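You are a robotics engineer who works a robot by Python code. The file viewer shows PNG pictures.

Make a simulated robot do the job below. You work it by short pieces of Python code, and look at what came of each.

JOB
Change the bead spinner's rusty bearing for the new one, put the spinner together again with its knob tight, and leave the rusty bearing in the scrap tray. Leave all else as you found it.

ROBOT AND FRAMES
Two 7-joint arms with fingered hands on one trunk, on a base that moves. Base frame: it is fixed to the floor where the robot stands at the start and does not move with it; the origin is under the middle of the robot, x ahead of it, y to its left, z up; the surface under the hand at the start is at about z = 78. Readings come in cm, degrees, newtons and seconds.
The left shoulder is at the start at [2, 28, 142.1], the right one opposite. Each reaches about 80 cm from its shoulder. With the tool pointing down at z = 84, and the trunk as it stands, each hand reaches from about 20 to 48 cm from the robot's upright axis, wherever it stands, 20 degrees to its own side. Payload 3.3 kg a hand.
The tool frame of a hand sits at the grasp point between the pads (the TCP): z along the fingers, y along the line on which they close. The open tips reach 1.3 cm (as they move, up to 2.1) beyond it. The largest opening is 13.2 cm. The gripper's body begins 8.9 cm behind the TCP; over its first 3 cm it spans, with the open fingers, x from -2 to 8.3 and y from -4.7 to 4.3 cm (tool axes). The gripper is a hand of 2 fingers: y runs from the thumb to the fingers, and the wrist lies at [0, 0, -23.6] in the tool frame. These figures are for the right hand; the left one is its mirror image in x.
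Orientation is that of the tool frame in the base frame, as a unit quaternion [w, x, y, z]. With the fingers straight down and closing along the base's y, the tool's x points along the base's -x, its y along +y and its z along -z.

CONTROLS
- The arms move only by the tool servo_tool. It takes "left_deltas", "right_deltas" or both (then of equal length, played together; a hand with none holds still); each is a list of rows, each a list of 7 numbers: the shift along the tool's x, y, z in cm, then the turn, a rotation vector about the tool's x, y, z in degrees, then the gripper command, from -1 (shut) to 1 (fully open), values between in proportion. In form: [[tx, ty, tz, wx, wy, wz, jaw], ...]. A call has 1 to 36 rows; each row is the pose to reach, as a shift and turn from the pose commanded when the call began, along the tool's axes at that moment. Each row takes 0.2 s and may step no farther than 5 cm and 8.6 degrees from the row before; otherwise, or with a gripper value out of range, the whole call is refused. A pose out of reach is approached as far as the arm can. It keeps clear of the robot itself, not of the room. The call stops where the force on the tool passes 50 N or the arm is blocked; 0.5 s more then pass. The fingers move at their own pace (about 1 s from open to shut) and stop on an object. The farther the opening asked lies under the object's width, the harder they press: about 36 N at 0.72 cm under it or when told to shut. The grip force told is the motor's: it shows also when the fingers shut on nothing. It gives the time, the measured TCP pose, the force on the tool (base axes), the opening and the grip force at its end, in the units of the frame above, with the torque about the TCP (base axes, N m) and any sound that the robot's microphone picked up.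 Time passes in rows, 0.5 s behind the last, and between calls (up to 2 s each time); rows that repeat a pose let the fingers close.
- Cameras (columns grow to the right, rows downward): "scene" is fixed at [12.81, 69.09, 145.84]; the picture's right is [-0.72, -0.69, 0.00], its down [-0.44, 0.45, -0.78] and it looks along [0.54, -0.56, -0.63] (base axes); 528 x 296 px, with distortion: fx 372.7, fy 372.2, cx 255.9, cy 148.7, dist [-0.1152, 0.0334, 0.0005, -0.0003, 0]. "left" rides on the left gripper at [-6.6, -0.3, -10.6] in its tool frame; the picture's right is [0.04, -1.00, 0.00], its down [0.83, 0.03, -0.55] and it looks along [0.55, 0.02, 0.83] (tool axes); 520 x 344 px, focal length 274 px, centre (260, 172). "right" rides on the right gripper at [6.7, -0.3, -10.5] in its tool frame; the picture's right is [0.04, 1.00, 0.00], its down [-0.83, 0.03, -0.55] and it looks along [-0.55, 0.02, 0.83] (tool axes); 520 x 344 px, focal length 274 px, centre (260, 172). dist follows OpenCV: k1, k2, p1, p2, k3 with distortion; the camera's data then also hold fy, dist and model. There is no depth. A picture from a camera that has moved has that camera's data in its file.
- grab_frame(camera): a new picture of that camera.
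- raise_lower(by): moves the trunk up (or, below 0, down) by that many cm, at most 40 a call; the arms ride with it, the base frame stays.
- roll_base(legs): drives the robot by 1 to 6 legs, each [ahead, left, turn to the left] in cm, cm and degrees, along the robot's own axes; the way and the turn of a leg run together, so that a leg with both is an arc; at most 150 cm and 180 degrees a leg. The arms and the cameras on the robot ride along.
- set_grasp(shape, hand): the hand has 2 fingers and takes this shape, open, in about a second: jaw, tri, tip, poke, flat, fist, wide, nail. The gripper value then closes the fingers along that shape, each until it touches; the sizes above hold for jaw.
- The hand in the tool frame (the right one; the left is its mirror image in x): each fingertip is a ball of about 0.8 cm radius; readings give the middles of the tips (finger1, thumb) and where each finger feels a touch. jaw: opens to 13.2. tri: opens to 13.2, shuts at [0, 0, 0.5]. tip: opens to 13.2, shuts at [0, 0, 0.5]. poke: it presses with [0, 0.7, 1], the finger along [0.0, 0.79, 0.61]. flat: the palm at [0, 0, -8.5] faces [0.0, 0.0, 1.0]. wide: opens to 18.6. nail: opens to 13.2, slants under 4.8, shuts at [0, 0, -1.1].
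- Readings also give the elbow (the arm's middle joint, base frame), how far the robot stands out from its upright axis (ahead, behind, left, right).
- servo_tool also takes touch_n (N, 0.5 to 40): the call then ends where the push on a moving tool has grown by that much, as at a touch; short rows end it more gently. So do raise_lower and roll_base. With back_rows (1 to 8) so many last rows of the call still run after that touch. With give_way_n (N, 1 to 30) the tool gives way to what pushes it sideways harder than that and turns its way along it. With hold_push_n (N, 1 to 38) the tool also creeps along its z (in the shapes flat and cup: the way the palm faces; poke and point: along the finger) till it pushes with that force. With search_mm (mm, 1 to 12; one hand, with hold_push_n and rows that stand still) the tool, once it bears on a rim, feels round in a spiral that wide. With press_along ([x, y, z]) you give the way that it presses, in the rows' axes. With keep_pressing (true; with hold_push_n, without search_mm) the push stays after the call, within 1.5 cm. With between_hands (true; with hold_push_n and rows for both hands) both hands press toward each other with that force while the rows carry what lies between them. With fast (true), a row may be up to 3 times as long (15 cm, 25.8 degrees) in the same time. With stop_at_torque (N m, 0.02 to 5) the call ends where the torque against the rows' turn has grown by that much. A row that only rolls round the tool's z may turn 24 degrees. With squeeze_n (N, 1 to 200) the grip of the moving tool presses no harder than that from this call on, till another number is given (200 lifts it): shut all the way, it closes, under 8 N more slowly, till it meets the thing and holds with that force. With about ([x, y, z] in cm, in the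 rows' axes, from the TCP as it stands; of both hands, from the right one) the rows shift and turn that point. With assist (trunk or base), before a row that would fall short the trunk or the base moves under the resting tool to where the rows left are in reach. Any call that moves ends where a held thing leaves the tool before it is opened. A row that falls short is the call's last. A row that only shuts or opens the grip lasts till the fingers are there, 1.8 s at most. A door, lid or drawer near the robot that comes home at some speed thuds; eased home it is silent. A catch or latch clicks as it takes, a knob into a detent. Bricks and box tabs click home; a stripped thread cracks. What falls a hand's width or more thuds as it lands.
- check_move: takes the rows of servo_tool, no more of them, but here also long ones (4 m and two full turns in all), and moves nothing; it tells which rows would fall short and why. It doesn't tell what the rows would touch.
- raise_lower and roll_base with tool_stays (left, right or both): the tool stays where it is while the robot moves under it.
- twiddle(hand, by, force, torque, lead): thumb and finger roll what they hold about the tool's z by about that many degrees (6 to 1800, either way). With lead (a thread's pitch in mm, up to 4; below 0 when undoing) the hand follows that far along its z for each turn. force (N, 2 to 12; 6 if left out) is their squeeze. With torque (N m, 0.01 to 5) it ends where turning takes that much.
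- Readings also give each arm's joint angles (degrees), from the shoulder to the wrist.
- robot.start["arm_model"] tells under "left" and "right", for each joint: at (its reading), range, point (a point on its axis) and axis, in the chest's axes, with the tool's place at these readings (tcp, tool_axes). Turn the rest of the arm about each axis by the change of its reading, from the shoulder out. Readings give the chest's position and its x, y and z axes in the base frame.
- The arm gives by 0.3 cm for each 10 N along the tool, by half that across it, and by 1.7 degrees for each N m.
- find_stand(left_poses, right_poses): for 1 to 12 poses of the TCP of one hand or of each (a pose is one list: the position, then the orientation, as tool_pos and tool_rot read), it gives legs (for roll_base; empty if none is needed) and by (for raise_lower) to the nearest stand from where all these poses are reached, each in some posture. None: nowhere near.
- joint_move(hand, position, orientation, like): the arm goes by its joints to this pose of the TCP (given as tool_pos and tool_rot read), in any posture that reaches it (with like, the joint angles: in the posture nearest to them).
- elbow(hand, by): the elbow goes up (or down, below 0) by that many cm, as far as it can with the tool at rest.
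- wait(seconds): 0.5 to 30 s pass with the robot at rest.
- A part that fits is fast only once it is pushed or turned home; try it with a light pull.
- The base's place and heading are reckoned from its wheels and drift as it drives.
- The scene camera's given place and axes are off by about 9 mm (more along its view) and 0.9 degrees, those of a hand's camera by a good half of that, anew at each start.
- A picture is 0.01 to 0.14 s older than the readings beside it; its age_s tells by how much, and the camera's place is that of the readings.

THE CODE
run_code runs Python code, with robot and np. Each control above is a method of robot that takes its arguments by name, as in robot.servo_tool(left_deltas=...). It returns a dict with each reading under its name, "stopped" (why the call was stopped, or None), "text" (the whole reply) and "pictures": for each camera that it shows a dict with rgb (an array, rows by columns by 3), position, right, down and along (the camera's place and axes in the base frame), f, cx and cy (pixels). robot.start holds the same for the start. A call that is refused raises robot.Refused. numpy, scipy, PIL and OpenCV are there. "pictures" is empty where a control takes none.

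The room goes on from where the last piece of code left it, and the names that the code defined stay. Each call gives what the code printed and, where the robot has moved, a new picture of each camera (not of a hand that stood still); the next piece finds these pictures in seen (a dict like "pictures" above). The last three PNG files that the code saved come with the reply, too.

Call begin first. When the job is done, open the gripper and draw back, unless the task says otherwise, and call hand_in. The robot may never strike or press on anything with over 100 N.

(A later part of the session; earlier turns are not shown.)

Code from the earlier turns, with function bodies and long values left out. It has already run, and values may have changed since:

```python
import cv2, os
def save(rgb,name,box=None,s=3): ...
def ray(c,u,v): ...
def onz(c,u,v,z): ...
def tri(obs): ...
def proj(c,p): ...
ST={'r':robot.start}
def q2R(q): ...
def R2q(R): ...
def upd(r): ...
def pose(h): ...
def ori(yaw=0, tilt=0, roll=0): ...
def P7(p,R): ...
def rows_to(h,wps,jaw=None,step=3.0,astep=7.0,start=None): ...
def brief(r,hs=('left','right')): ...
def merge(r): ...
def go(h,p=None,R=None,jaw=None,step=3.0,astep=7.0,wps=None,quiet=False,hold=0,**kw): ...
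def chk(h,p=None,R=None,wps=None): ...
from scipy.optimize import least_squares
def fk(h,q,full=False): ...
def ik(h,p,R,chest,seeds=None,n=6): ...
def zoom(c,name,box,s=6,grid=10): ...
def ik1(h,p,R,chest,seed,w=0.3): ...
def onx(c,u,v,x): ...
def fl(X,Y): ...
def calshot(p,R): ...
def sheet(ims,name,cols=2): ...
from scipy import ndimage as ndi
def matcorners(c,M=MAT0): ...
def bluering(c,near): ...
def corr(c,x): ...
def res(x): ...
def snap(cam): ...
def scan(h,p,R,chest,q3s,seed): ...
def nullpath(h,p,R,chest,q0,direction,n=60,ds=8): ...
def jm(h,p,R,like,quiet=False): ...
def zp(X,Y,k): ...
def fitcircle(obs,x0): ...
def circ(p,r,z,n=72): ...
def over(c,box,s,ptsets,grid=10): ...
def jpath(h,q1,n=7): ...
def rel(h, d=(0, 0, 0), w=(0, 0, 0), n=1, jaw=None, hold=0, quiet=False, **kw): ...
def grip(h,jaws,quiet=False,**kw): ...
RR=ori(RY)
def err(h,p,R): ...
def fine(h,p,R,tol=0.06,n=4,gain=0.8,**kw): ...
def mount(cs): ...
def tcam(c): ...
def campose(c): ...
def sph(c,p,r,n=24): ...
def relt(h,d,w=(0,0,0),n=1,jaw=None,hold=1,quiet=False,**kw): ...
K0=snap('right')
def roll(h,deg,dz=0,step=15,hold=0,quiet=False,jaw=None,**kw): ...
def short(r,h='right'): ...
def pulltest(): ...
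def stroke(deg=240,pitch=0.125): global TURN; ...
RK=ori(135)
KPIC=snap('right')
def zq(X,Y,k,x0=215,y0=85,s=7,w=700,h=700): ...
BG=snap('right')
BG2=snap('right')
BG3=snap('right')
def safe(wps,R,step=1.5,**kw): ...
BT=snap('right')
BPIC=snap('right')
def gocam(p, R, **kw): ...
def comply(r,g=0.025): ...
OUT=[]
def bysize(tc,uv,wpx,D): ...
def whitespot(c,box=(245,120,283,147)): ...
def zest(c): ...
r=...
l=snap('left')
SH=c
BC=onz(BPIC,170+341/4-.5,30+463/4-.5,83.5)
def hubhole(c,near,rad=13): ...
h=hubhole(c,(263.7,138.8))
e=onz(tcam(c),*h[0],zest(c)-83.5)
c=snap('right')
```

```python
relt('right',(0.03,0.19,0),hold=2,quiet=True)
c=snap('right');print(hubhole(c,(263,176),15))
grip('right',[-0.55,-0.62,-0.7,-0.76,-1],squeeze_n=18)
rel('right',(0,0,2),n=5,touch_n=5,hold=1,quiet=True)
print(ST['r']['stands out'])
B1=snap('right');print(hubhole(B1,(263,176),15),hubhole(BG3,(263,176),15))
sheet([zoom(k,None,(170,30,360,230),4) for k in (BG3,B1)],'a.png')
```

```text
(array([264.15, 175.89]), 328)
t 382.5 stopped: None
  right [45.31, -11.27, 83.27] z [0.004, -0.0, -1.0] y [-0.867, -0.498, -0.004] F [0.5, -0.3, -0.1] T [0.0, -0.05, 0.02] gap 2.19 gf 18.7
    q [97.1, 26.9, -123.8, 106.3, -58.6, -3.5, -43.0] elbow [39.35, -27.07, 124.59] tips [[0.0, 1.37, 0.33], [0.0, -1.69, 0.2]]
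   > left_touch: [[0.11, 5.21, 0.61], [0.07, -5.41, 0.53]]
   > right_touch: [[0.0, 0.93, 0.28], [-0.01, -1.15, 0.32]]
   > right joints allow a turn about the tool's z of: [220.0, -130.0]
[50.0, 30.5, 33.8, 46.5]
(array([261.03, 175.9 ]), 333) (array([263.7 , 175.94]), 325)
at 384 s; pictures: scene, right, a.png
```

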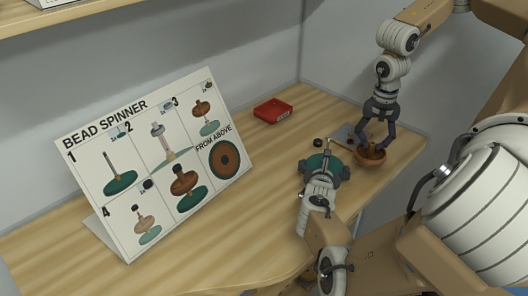

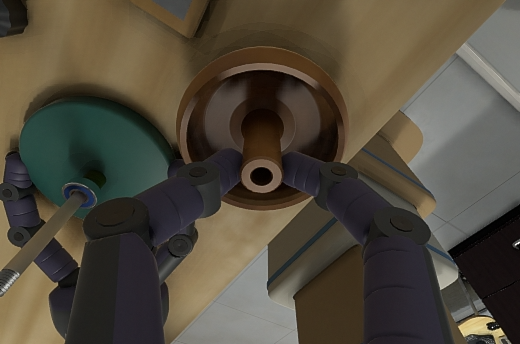

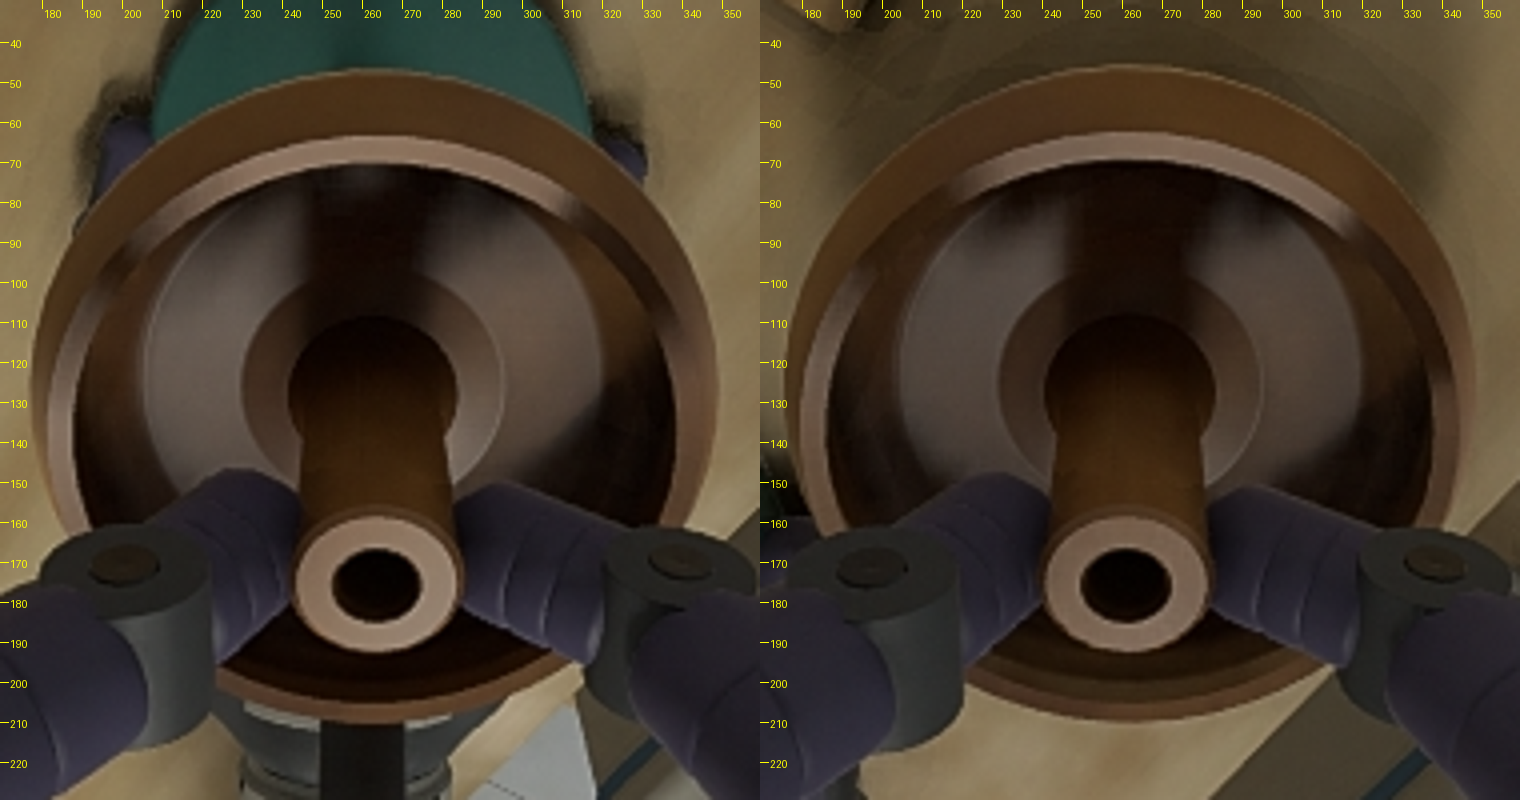

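```python
safe([[46.5,-10,90],[48,-8,96],[53.25,-1.15,95.6]],RR,touch_n=5)
def basecentre(c,zt=None):
    tc=tcam(c);zt=zest(c) if zt is None else zt
    f=c['rgb'].astype(float);s=(f[...,1]-f[...,0])/(f.sum(2)+1)
    pts=[]
    for a in np.radians(np.arange(-50,51,4)):
        # radial scan in the plane of the table
        rr=np.arange(6.3,4.6,-0.02);Pp=np.c_[rr*np.cos(a),rr*np.sin(a),np.full(len(rr),zt-78.5)]
        uv=proj(tc,Pp)
        if uv[:,1].min()<0: continue
        v=ndi.map_coordinates(s,[uv[:,1],uv[:,0]],order=1)
        lo=np.median(v[:10]);hi=np.median(v[-15:])
        if hi-lo<0.1: continue
        i=np.argmax(v>(lo+hi)/2);pts.append(Pp[i,:2])
    pts=np.array(pts)
    o=least_squares(lambda x:np.linalg.norm(pts-x,axis=1)-5.42,[0,0],loss='soft_l1',f_scale=0.03)
    return o.x,len(pts),round(float(np.abs(o.fun).mean()),3)
w=whitespot(SH,(245,120,283,155));print('SH base',basecentre(SH),'tip',onz(tcam(SH),*w[0],zest(SH)-88.85))
for n,k in (('BG',BG),('BG2',BG2),('BG3',BG3),('OUT2',OUT[2]),('OUT3',OUT[3]),('OUT7',OUT[7])): print(n,basecentre(k),zest(k))
c=snap('right');print('now',basecentre(c),zest(c),hubhole(c,(263,176),15))
sheet([zoom(k,None,(170,0,360,230),4) for k in (BG3,c)],'a.png')
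```

```text
[46.5, -9.98, 90.15] [105.9, 26.4, -118.7, 108.9, -65.4, 5.6, -39.5] [38.63, -26.82, 128.83] out 45.6 F [0.2, -0.4, -0.8] False
  elbow [38.64, -24.9, 132.55] [113.2, 21.5, -131.6, 110.0, -52.8, 8.9, -36.1]
 [47.93, -8.04, 95.93] [118.7, 20.6, -123.5, 107.0, -61.1, 18.1, -36.5] [37.82, -24.05, 135.06] out 42.9 F [-0.2, 0.1, -0.4] False
 [53.23, -1.44, 95.87] [114.2, 5.3, -123.3, 83.6, -61.3, 26.0, -41.6] [39.7, -16.33, 133.35] out 35.3 F [0.9, 0.3, 0.2] False
SH base (array([ 0.02, -0.21]), 26, 0.018) tip [-0.04 -0.22  3.45]
BG (array([ 0.09, -0.16]), 26, 0.021) 87.20005575846427
BG2 (array([ 0.06, -0.08]), 26, 0.021) 89.11711724862026
BG3 (array([-0.03, -0.22]), 24, 0.021) 96.19103513699712
OUT2 (array([-0.16, -0.06]), 26, 0.02) 88.2817043116997
OUT3 (array([-0.28, -0.07]), 26, 0.018) 89.19112519448018
OUT7 (array([-0.12, -0.12]), 26, 0.019) 91.72005687354402
now (array([-0.13, -0.32]), 25, 0.019) 95.76273138166562 (array([261.05, 175.86]), 333)
at 395 s; pictures: scene, right, a.png
```

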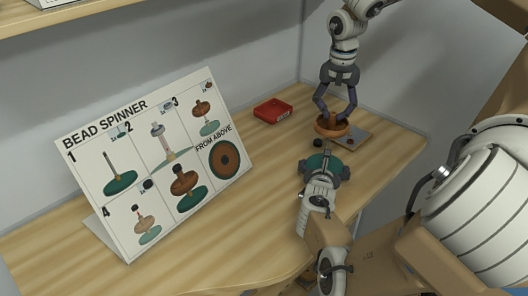

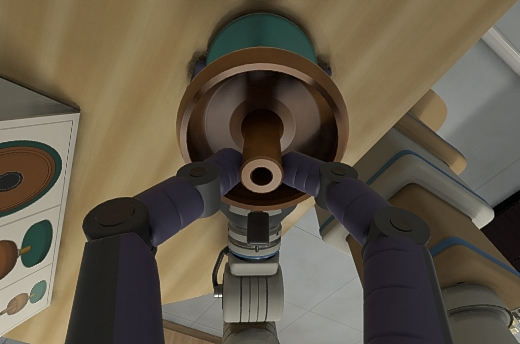

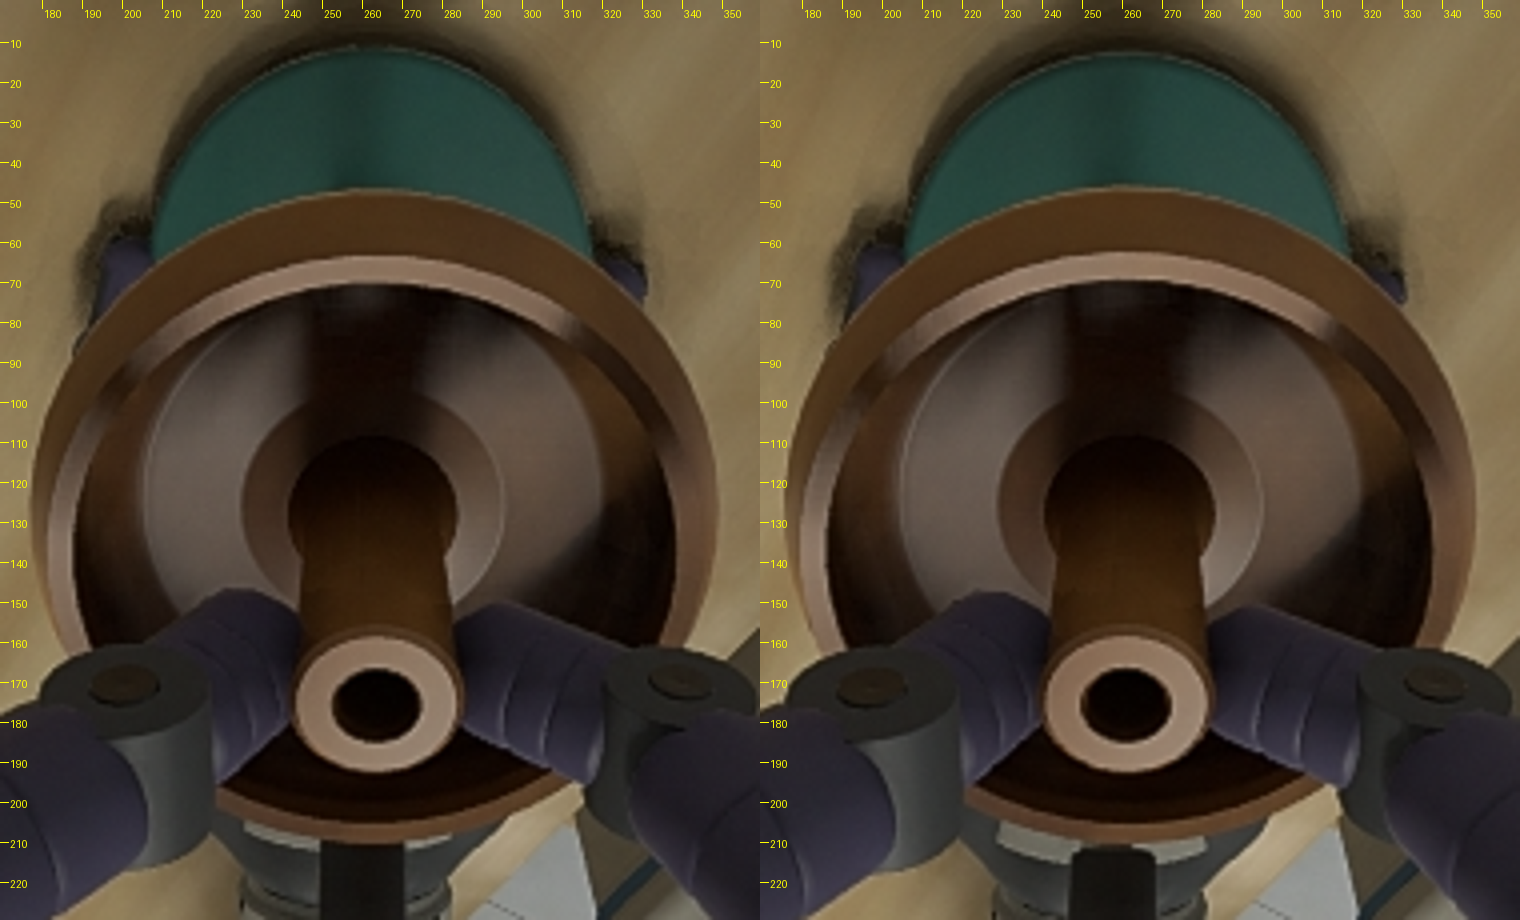

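```python
relt('right',(-0.2,-0.16,1.3),n=4,hold=2,touch_n=3)
c=snap('right');bc=basecentre(c);print(bc,zest(c))
d=bc[0]-np.array([0.09,-0.15]);print(d)
if np.abs(d).max()>0.05:
    relt('right',(d[0],d[1],0),hold=2,quiet=True);c=snap('right');print(basecentre(c),zest(c))
r=rel('right',(0,0,-1.6),n=16,touch_n=2.5,hold=2)
c=snap('right');print(basecentre(c),zest(c),hubhole(c,(263,176),15))
zoom(c,'a.png',(170,0,360,230),4)
```

```text
t 396.3 stopped: None
  right [53.32, -0.91, 94.41] z [0.003, 0.001, -1.0] y [-0.867, -0.498, -0.003] F [0.5, -0.1, -1.2] T [-0.01, -0.02, 0.01] gap 2.19 gf 18.1
    q [112.3, 4.6, -123.7, 82.9, -60.5, 24.6, -41.4] elbow [39.78, -16.03, 132.33] tips [[0.0, 1.37, 0.33], [0.02, -1.59, 0.29]]
   > left_touch: [[0.07, 5.21, 0.61], [0.12, -5.37, 0.49]]
   > right_touch: [[-0.03, 0.92, 0.34], [0.01, -1.02, 0.3]]
   > right joints allow a turn about the tool's z of: [220.0, -140.0]
(array([ 0.14, -0.08]), 26, 0.023) 94.41298136090202
[0.05 0.07]
(array([ 0.08, -0.21]), 26, 0.02) 94.51858906988
t 400.8 stopped: None
  right [53.26, -0.92, 92.74] z [0.003, 0.001, -1.0] y [-0.867, -0.498, -0.003] F [-1.0, 0.1, 0.5] T [0.01, -0.05, 0.01] gap 2.19 gf 17.7
    q [110.3, 4.5, -124.3, 82.6, -59.5, 22.7, -41.3] elbow [40.75, -16.06, 131.17] tips [[0.0, 1.37, 0.33], [0.02, -1.59, 0.29]]
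   > left_touch: [[0.1, 5.25, 0.66], [0.11, -5.48, 0.47]]
   > right_touch: [[0.02, 0.9, 0.28], [0.06, -1.1, 0.29]]
   > right joints allow a turn about the tool's z of: [220.0, -140.0]
(array([ 0.16, -0.17]), 26, 0.019) 92.7306101650988 (array([261.03, 175.89]), 334)
at 401 s; pictures: scene, right, a.png
```

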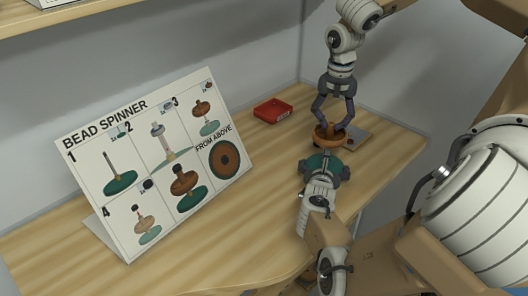

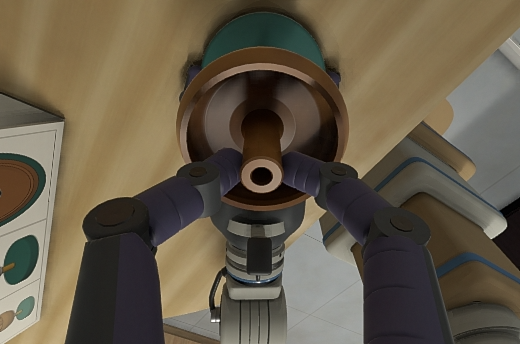

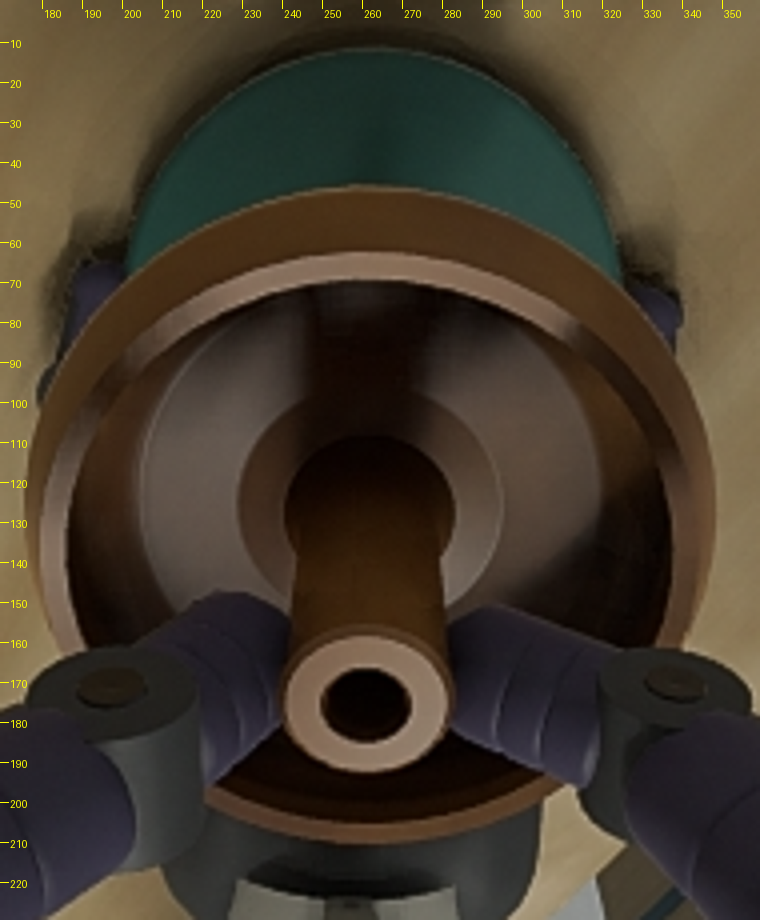

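```python
r=ST['r']
for dz in (-1.6,-1.6,-1.6):
    r=rel('right',comply(r,0.03)+[0,0,dz],n=6,touch_n=5,hold=3,quiet=True)
    print(r['stopped'] or '',r['right_tool_pos'],r['right_force'],r['right_finger_gap'])
    if r['stopped']: break
if not r['stopped']:
    r=rel('right',comply(r,0.03)+[0,0,-1.4],n=14,touch_n=3.5)
c=snap('right');l=snap('left');print(zest(c))
sheet([zoom(BG,None,(205,120,325,220),7),zoom(c,None,(205,120,325,220),7)],'a.png')
```

```text
[53.26, -1.08, 91.23] [0.6, -0.3, 0.8] 2.19
 [53.19, -0.93, 89.54] [0.8, -0.3, -0.7] 2.17
 [53.22, -1.01, 87.97] [-0.2, 0.0, 0.4] 2.17
t 409.6 stopped: stopped in row 12 (right hand): the force on the tool changed by as much as was asked; the commanded pose now lies on the row's line, as far along as the tool got
  right [53.33, -0.95, 87.18] z [0.003, 0.001, -1.0] y [-0.867, -0.498, -0.003] F [0.6, 0.9, -0.4] T [0.02, 0.03, -0.04] gap 2.17 gf 17.5
    q [102.7, 3.0, -126.8, 78.8, -56.1, 17.8, -42.4] elbow [41.39, -15.02, 127.43] tips [[0.0, 1.37, 0.33], [0.02, -1.59, 0.29]]
   > left_touch: [[0.16, 5.16, 0.55], [0.08, -5.4, 0.56]]
   > right_touch: [[-0.01, 0.89, 0.33], [0.02, -1.07, 0.24]]
   > right joints allow a turn about the tool's z of: [230.0, -140.0]
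   > stopped in row 12 (right hand): the force on the tool changed by as much as was asked; the commanded pose now lies on the row's line, as far along as the tool got
87.06751954733902
at 410 s; pictures: scene, right, a.png
```

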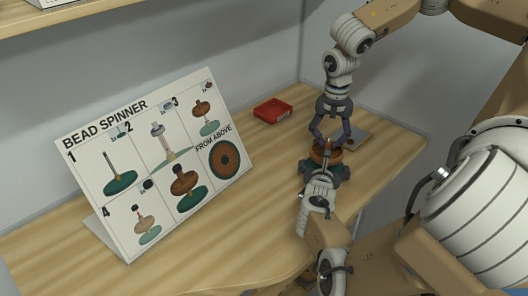

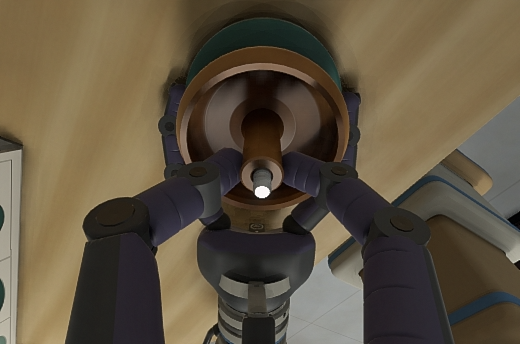

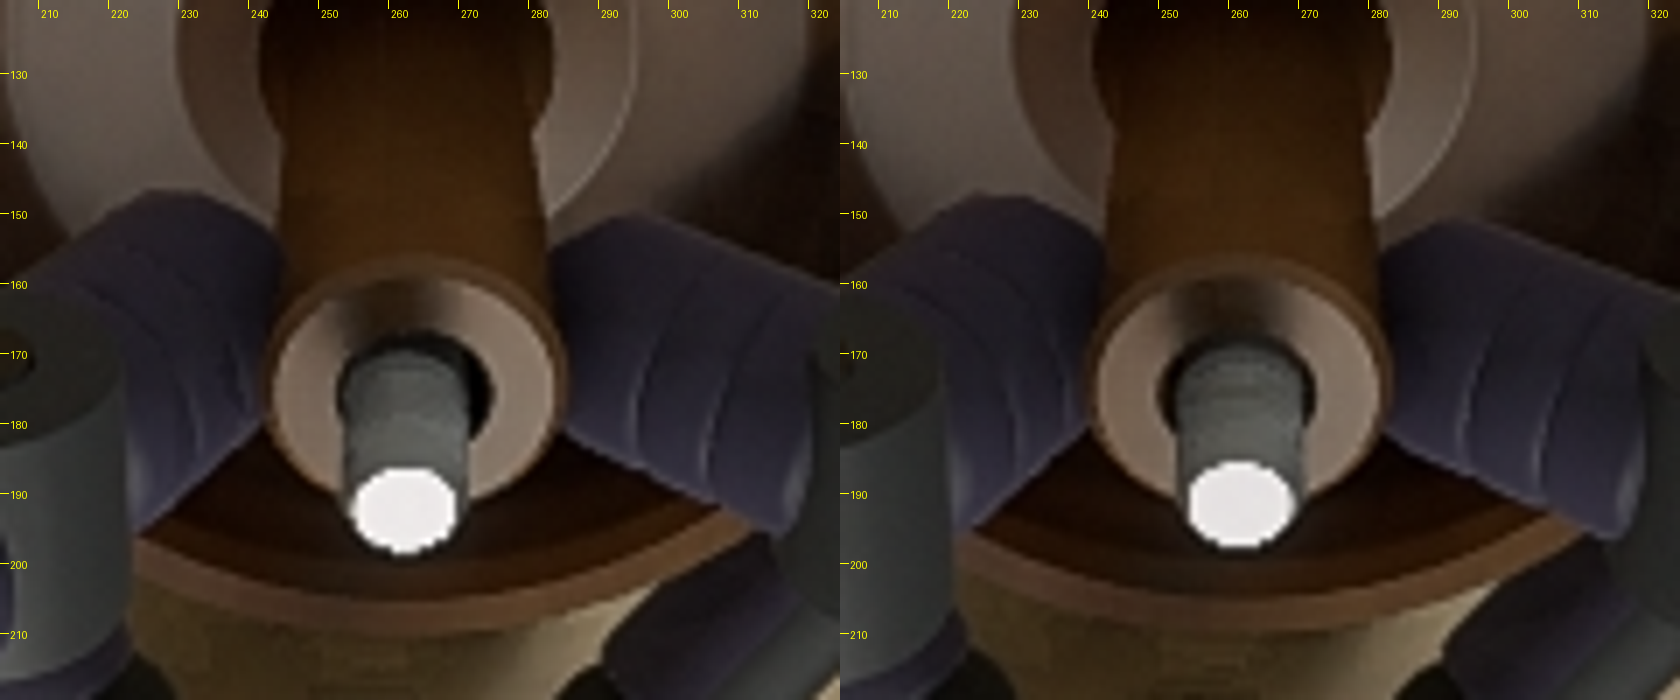

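```python
grip('right',[-0.7,-0.62,-0.55,-0.45,-0.35,-0.35],quiet=True)
rel('right',(0,0,5.5),n=6,touch_n=4,quiet=True,hold=1)
SH2=snap('right');w=whitespot(SH2,(245,120,283,155));print(w,zest(SH2),onz(tcam(SH2),*w[0],zest(SH2)-88.85),basecentre(SH2),campose(SH2)[0],SH2['pose'][0])
KP=np.array([61.3,-8.7])
go('right',[*KP,92],RK,quiet=True)
go('right',[*KP,83],RK,step=1.5,touch_n=4,hold=1)
c=snap('right');print(zest(c))
sheet([zoom(SH2,None,(215,85,315,185),7),over(tcam(c),(215,85,315,185),7,[circ([0,-0.06],1.1,zest(c)-79.8,24)])],'a.png')
```

```text
(array([261.51, 133.82]), 74) 92.59595868082081 [ 0.08 -0.19  3.75] (array([ 0.14, -0.17]), 24, 0.015) [53.1  -1.3  92.56] [53.31 -1.06 92.63]
t 420.4 stopped: None
  right [61.12, -8.76, 82.95] z [-0.001, -0.002, -1.0] y [-0.707, -0.707, 0.002] F [-0.4, 0.1, 0.4] T [0.02, 0.0, 0.0] gap 4.32 gf 0.1
    q [89.6, 0.1, -132.2, 39.6, -59.0, 29.9, -86.4] elbow [41.2, -13.91, 120.09] tips [[-0.06, 2.97, 0.51], [-0.02, -3.04, 0.48]]
   > left_touch: [[0.13, 5.26, 0.52], [0.18, -5.37, 0.47]]
   > right joints allow a turn about the tool's z of: [280.0, -100.0]
82.93257867371867
at 420 s; pictures: scene, right, a.png
```

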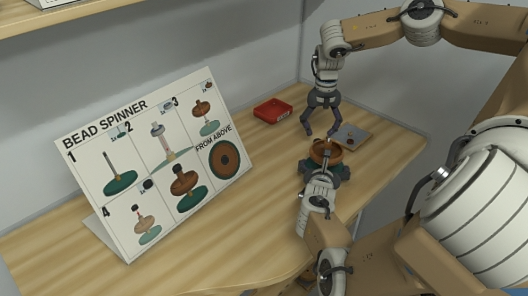

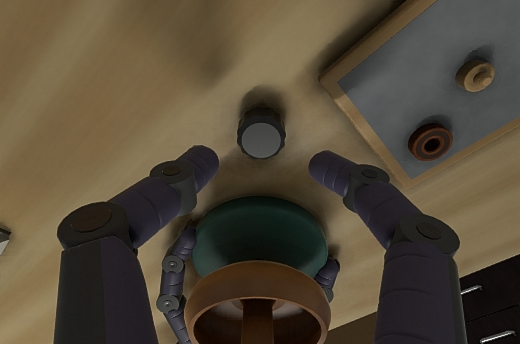

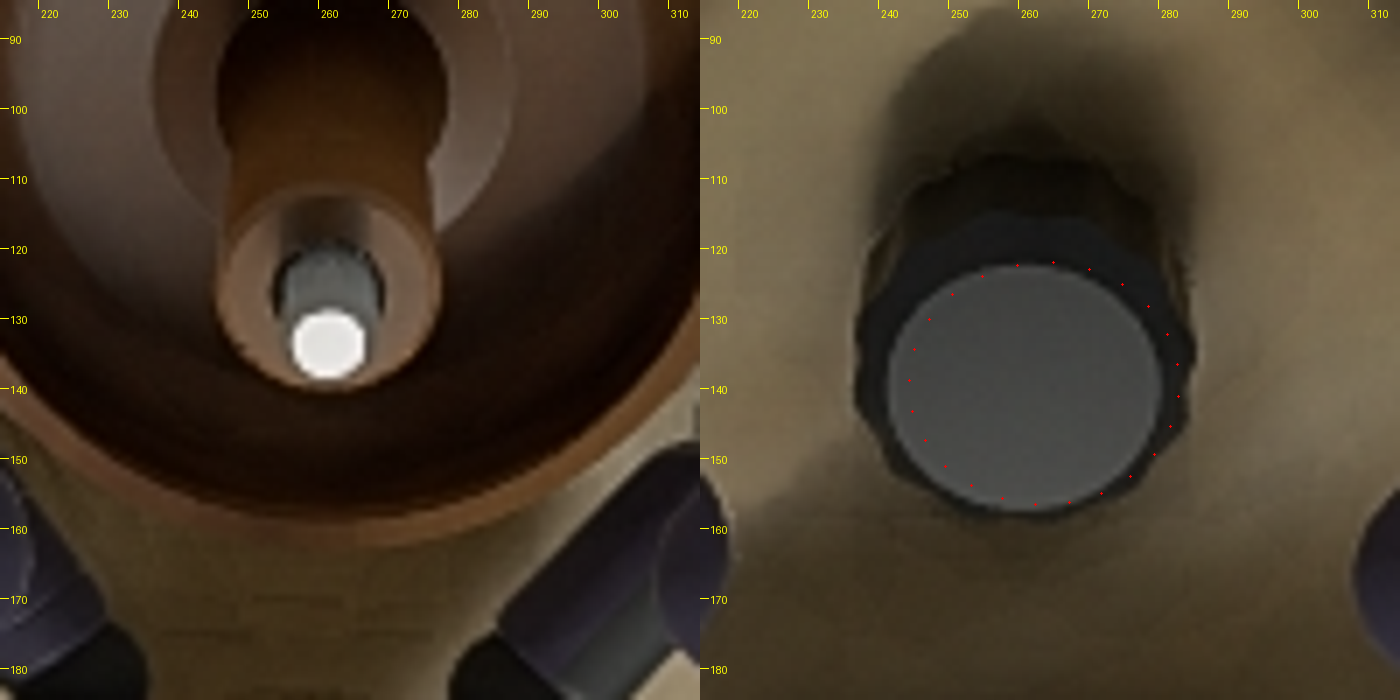

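```python
def greydisc(c,near):
    g=cv2.GaussianBlur(c['rgb'].astype(float).mean(2),(0,0),.6);u,v=int(near[0]),int(near[1])
    ref=g[v-4:v+5,u-4:u+5].mean();m=g>ref*0.72
    yy,xx=np.mgrid[:344,:520];m&=((xx-u)**2+(yy-v)**2<30**2)
    m=ndi.binary_opening(m,iterations=3);lab,n=ndi.label(m);k=lab[v,u];cy,cx=ndi.center_of_mass(lab==k);return np.array([cx,cy]),int((lab==k).sum())
relt('right',(-0.03,-0.14,zest(c)-79.42),n=8,touch_n=3,hold=2)
c=snap('right');print(zest(c),greydisc(c,(263,175)),greydisc(KPIC,(263,175)),greydisc(K0,(263,175)))
over(tcam(c),(205,120,325,220),7,[circ([0,-0.08],1.1,zest(c)-79.8,24)]).save('a.png')
```

```text
t 422.5 stopped: None
  right [61.17, -8.71, 79.42] z [-0.002, -0.004, -1.0] y [-0.707, -0.707, 0.004] F [-1.0, -0.5, 0.5] T [0.01, -0.02, -0.02] gap 4.32 gf 0.1
    q [83.6, -3.8, -138.1, 30.6, -54.3, 34.2, -85.9] elbow [40.9, -12.21, 117.34] tips [[-0.06, 2.97, 0.51], [-0.02, -3.04, 0.48]]
   > left_touch: [[0.01, 5.15, 0.61], [0.04, -5.46, 0.46]]
   > right joints allow a turn about the tool's z of: [270.0, -90.0]
79.40729327736182 (array([261.23, 173.85]), 1496) (array([262.5 , 174.25]), 1519) (array([263.6 , 175.75]), 1533)
at 423 s; pictures: scene, right, a.png
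```

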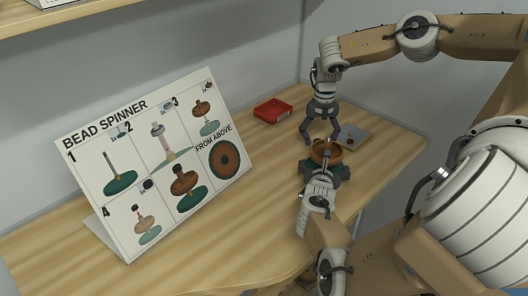

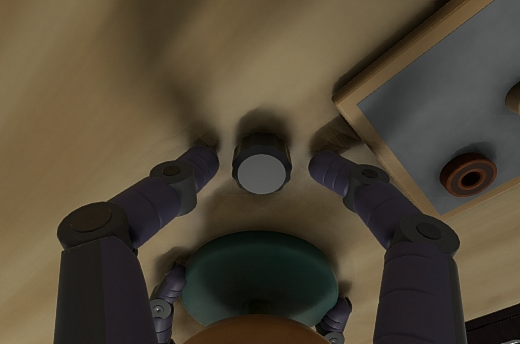

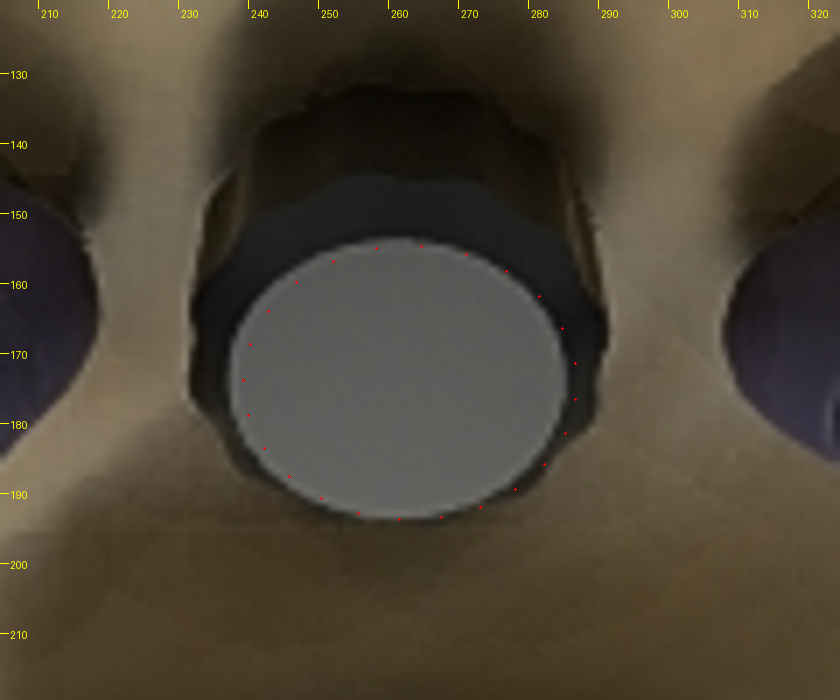

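```python
relt('right',(0.02,-0.05,0),hold=1,quiet=True)
grip('right',[-0.45,-0.52,-0.58,-0.65,-1],squeeze_n=12)
rel('right',(0,0,3),n=5,touch_n=4,hold=1,quiet=True)
c=snap('right');print(greydisc(c,(263,175)))
go('right',wps=[([*KP,94],RK),([53.3,-1.1,95],RR)],step=2,hold=2)
c=snap('right');g=greydisc(c,(263,175));w=whitespot(c,(245,105,283,135));print(g,w,zest(c))
print('knob',onz(tcam(c),*g[0],-0.4),'tip',onz(tcam(c),*w[0],zest(c)-88.85) if w else None,basecentre(c))
zoom(c,'a.png',(215,90,315,210),7)
```

```text
t 424.8 stopped: None
  right [61.18, -8.7, 79.43] z [-0.002, -0.004, -1.0] y [-0.707, -0.707, 0.004] F [0.1, 0.0, 0.4] T [0.02, 0.01, 0.0] gap 2.65 gf 12.3
    q [83.6, -3.8, -138.1, 30.6, -54.3, 34.1, -85.9] elbow [40.9, -12.21, 117.34] tips [[0.01, 1.85, 0.43], [-0.01, -1.99, 0.38]]
   > left_touch: [[0.11, 5.2, 0.54], [0.08, -5.35, 0.52]]
   > right_touch: [[-0.13, 1.3, 0.4], [0.02, -1.42, 0.44]]
   > right joints allow a turn about the tool's z of: [260.0, -90.0]
(array([261.82, 174.37]), 1499)
t 430.0 stopped: None
  right [53.26, -1.04, 95.12] z [0.002, 0.008, -1.0] y [-0.866, -0.5, -0.006] F [0.6, -0.4, -1.2] T [0.04, 0.05, 0.02] gap 2.61 gf 12.0
    q [108.8, 6.8, -115.6, 81.0, -69.0, 20.9, -45.9] elbow [40.24, -16.79, 130.93] tips [[0.01, 1.85, 0.43], [-0.01, -1.99, 0.38]]
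   > left_touch: [[0.04, 5.23, 0.58], [0.11, -5.36, 0.54]]
   > right_touch: [[0.03, 1.34, 0.41], [-0.05, -1.47, 0.44]]
   > right joints allow a turn about the tool's z of: [220.0, -140.0]
(array([261.96, 174.53]), 1512) (array([262.93, 117.65]), 57) 95.0457368891294
knob [ 0.04 -0.13 -0.4 ] tip [ 0.06 -0.12  6.2 ] (array([ 0.19, -0.09]), 22, 0.013)
at 430 s; pictures: scene, right, a.png
```

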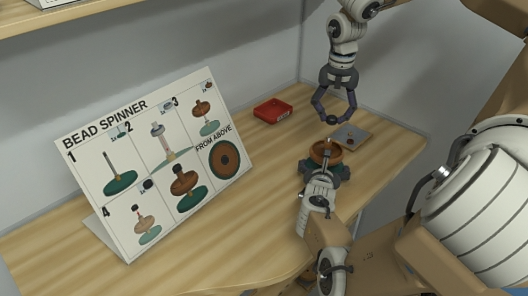

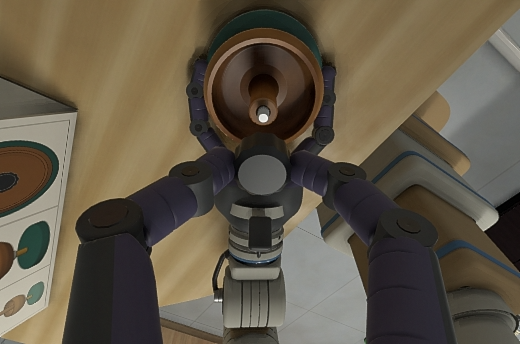

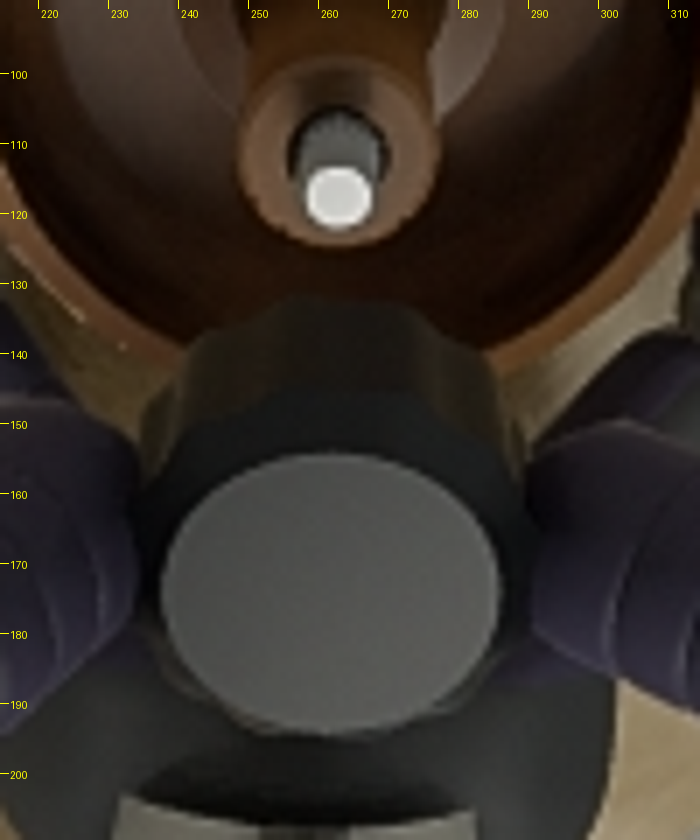

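```python
relt('right',(0.02,0.01,zest(c)-90.7),n=8,hold=2,touch_n=3)
c=snap('right');bc=basecentre(c);print(bc,zest(c))
d=bc[0]-np.array([0.15,-0.10]);print(d)
if np.abs(d).max()>0.06:
    relt('right',(d[0]*.8,d[1]*.8,0),hold=2,quiet=True);c=snap('right');print(basecentre(c),zest(c))
r=rel('right',(0,0,-1.8),n=18,touch_n=3)
c2=snap('right');print(basecentre(c2),zest(c2),greydisc(c2,(263,175)))
sheet([zoom(k,None,(215,90,315,210),7) for k in (c,c2)],'a.png')
```

```text
t 432.5 stopped: None
  right [53.24, -1.14, 90.55] z [0.007, 0.0, -1.0] y [-0.866, -0.5, -0.006] F [0.1, 0.4, -0.3] T [0.0, -0.01, -0.01] gap 2.61 gf 12.2
    q [103.3, 5.9, -117.7, 79.3, -65.9, 16.3, -46.1] elbow [40.86, -16.72, 128.07] tips [[0.01, 1.85, 0.43], [-0.01, -1.99, 0.38]]
   > left_touch: [[0.01, 5.21, 0.57], [0.12, -5.41, 0.46]]
   > right_touch: [[-0.07, 1.29, 0.4], [-0.01, -1.53, 0.43]]
   > right joints allow a turn about the tool's z of: [220.0, -140.0]
(array([ 0.04, -0.07]), 26, 0.015) 90.51685547777913
[-0.11  0.03]
(array([ 0.17, -0.08]), 24, 0.017) 90.61482131057254
t 436.3 stopped: stopped in row 12 (right hand): the force on the tool changed by as much as was asked; the commanded pose now lies on the row's line, as far along as the tool got
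  right [53.35, -0.97, 89.59] z [0.006, -0.001, -1.0] y [-0.864, -0.504, -0.005] F [0.7, -1.7, 0.7] T [0.01, -0.02, -0.03] gap 2.59 gf 11.7
    q [102.0, 5.7, -118.1, 78.9, -65.2, 15.3, -46.1] elbow [41.07, -16.47, 127.38] tips [[0.01, 1.85, 0.43], [-0.01, -2.09, 0.38]]
   > left_touch: [[0.12, 5.2, 0.62], [0.13, -5.39, 0.56]]
   > right_touch: [[-0.04, 1.31, 0.34], [-0.04, -1.5, 0.4]]
   > right joints allow a turn about the tool's z of: [230.0, -140.0]
   > stopped in row 12 (right hand): the force on the tool changed by as much as was asked; the commanded pose now lies on the row's line, as far along as the tool got
(array([ 0.07, -0.15]), 26, 0.017) 89.57843599456614 (array([261.15, 173.71]), 1515)
at 436 s; pictures: scene, right, a.png
```

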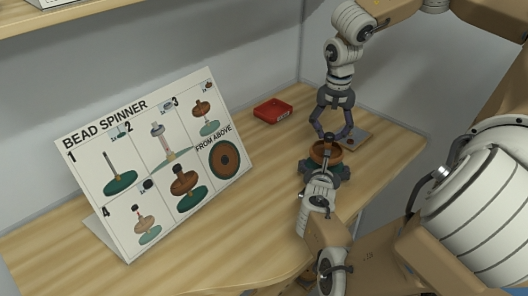

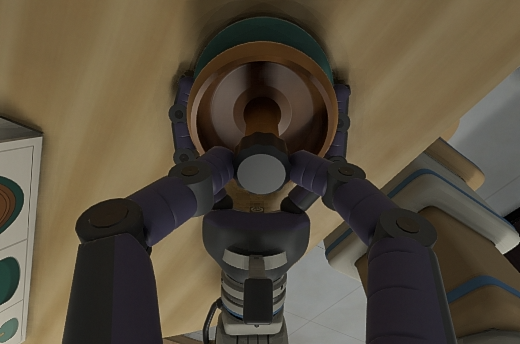

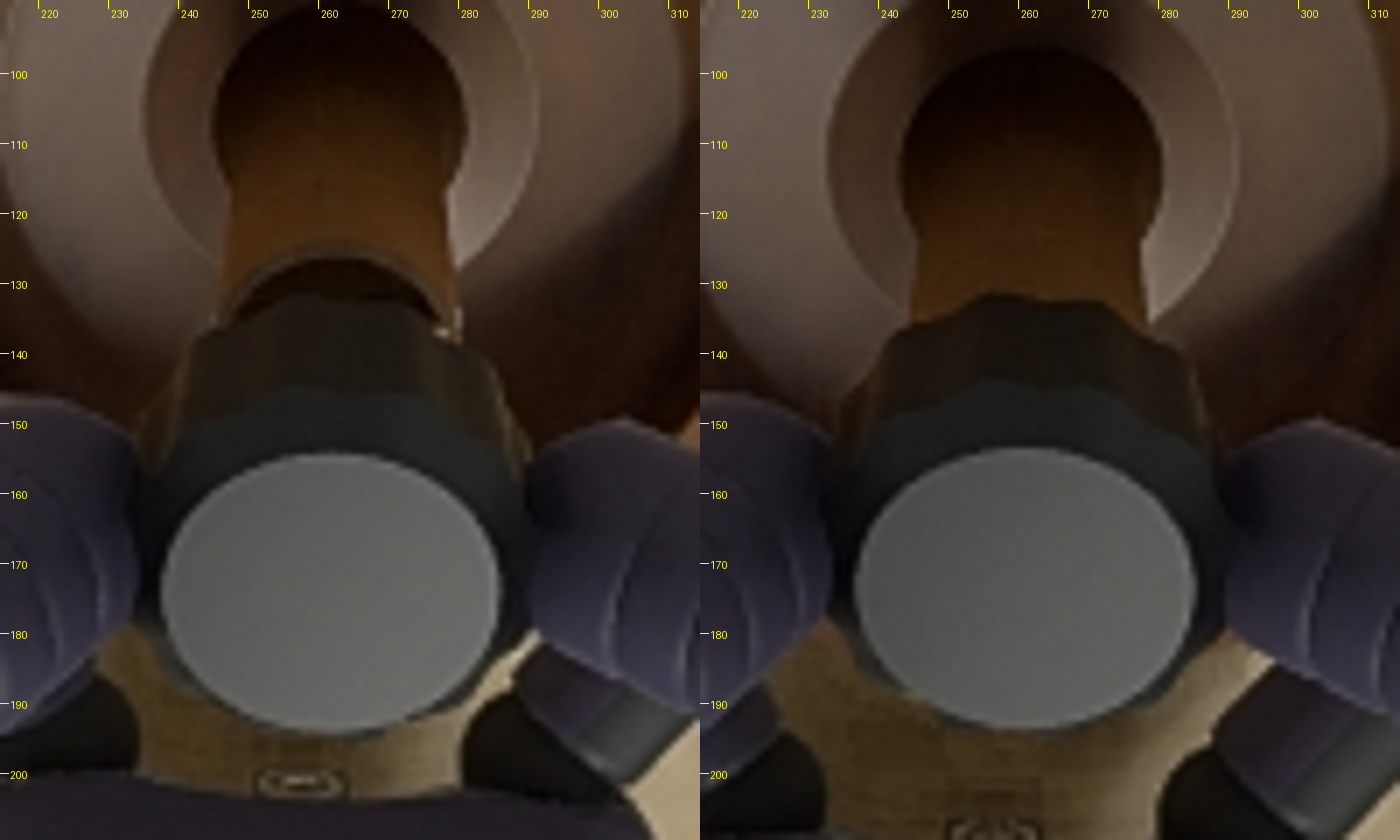

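```python
AB=[0.04,-0.13,0]
r=roll('right',-90,step=10,hold=1,quiet=True,hold_push_n=3,about=AB);short(r)
r=roll('right',240,dz=0.083,step=10,hold=2,quiet=True,hold_push_n=3,about=AB,stop_at_torque=0.15);short(r)
TIN=240
c=snap('right');print(zest(c))
print(pulltest())
over(tcam(c),(190,110,340,230),5,[circ([0,-0.08],1.1,-0.42,24)]).save('a.png')
```

```text
[52.97, -1.52, 89.34] F [-12.3, -7.3, 3.0] T [-0.04, 0.03, -0.08] LF [4.0, 0.9, 4.9] gap 2.25 q7 -126.7 []
    [53.91, -1.35, 89.47] F [12.0, -8.6, 5.5] T [-0.09, -0.04, 0.08] LF [-8.2, 0.6, 10.1] gap 1.79 q7 91.6 []
89.5223365279234
    [53.92, -1.36, 89.47] F [11.8, -7.7, 3.4] T [-0.04, -0.01, 0.01] LF [-7.8, 1.7, 10.2] gap 1.79 q7 91.5 []
    [53.9, -1.23, 89.51] F [10.6, -8.2, -0.5] T [-0.05, -0.05, 0.02] LF [-8.1, 1.5, 11.3] gap 1.76 q7 94.4 []
    [53.95, -1.37, 89.47] F [11.3, -8.5, 3.4] T [-0.03, -0.01, 0.06] LF [-7.3, 1.8, 9.2] gap 1.77 q7 94.9 []
True
at 449 s; pictures: scene, right, left, a.png
```

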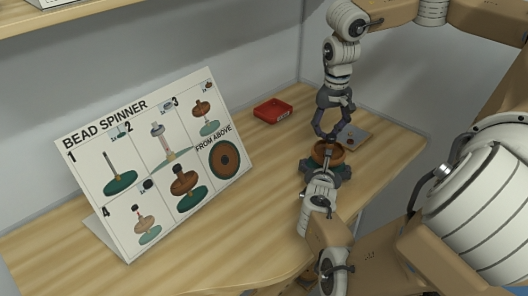

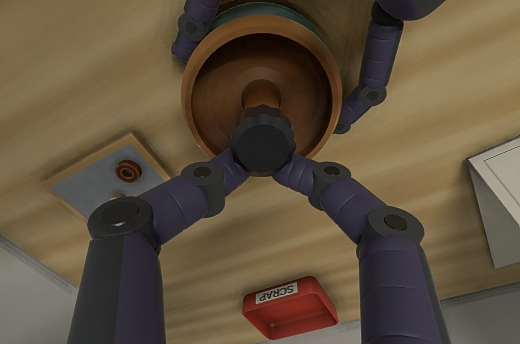

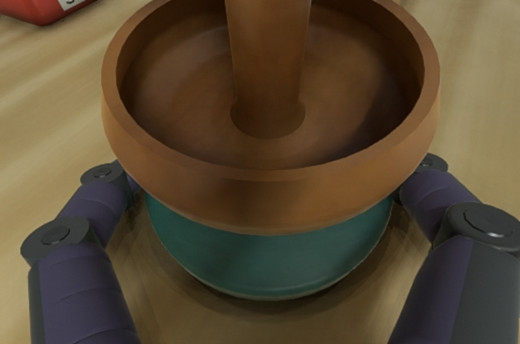

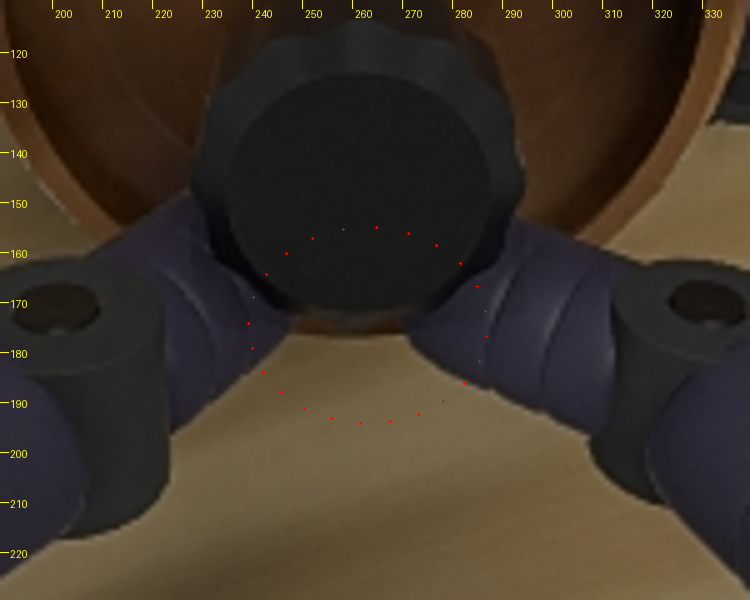

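```python
for j in (-0.72,-0.68,-0.64,-0.6,-0.55,-0.45,-0.35):
    r=grip('right',[j,j],quiet=True,squeeze_n=12);short(r)
c=snap('right');l=snap('left');brief(r);print(zest(c),campose(c)[0])
sheet([over(tcam(c),(170,10,360,230),4,[circ([0,-0.08],1.1,-0.42,24)]),zoom(l,None,(80,0,450,320),2,20)],'a.png')
```

```text
[54.36, -1.69, 89.59] F [5.8, -3.5, -1.4] T [-0.01, -0.07, 0.02] LF [-5.2, -0.6, 3.6] gap 1.83 q7 93.9 []
    [54.34, -1.7, 89.55] F [4.5, -3.2, -2.1] T [0.0, -0.03, 0.03] LF [-4.5, -0.7, 2.7] gap 2.25 q7 93.9 []
    [54.17, -1.67, 89.36] F [3.2, -2.8, -1.3] T [-0.01, -0.04, 0.01] LF [-4.7, 0.4, 1.6] gap 2.51 q7 93.9 []
    [54.26, -1.66, 89.58] F [0.5, 0.3, 0.8] T [-0.05, 0.03, 0.01] LF [-3.6, -1.6, 1.8] gap 2.71 q7 93.3 []
    [54.27, -1.67, 89.59] F [0.4, 0.3, 1.0] T [-0.01, -0.01, 0.02] LF [-3.6, -0.8, 1.8] gap 2.96 q7 93.3 []
    [54.27, -1.67, 89.59] F [-0.6, 0.0, 0.3] T [-0.02, 0.03, 0.0] LF [-3.9, -1.0, 2.3] gap 3.61 q7 93.3 []
    [54.27, -1.67, 89.59] F [-0.5, 0.6, 0.6] T [0.0, -0.02, -0.02] LF [-4.1, -1.4, 2.0] gap 4.25 q7 93.3 []
t 456.3 stopped: None
  left [53.28, -1.21, 79.16] z [0.467, -0.811, -0.353] y [0.865, 0.502, -0.009] F [-4.1, -1.4, 2.0] T [0.0, 0.08, 0.18] gap 9.59 gf 20.2
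    q [21.0, -5.3, -42.0, 57.7, -20.8, -4.3, 94.7] elbow [23.95, 35.28, 96.92] tips [[0.02, 5.57, 0.45], [0.0, -6.03, 0.48]]
  right [54.27, -1.67, 89.59] z [0.011, -0.005, -1.0] y [0.49, 0.872, 0.001] F [-0.5, 0.6, 0.6] T [0.0, -0.02, -0.02] gap 4.25 gf 0.1
    q [93.7, 7.5, -103.9, 71.1, -77.9, 6.0, 93.3] elbow [41.47, -17.46, 124.0] tips [[0.01, 2.89, 0.53], [-0.07, -2.97, 0.48]]
   > left_touch: [[0.14, 5.09, 0.51], [0.06, -5.51, 0.53]]
   > right joints allow a turn about the tool's z of: [80.0, -290.0]
89.50928834208642 [54.34 -1.62 89.43]
at 456 s; pictures: scene, right, left, a.png
```

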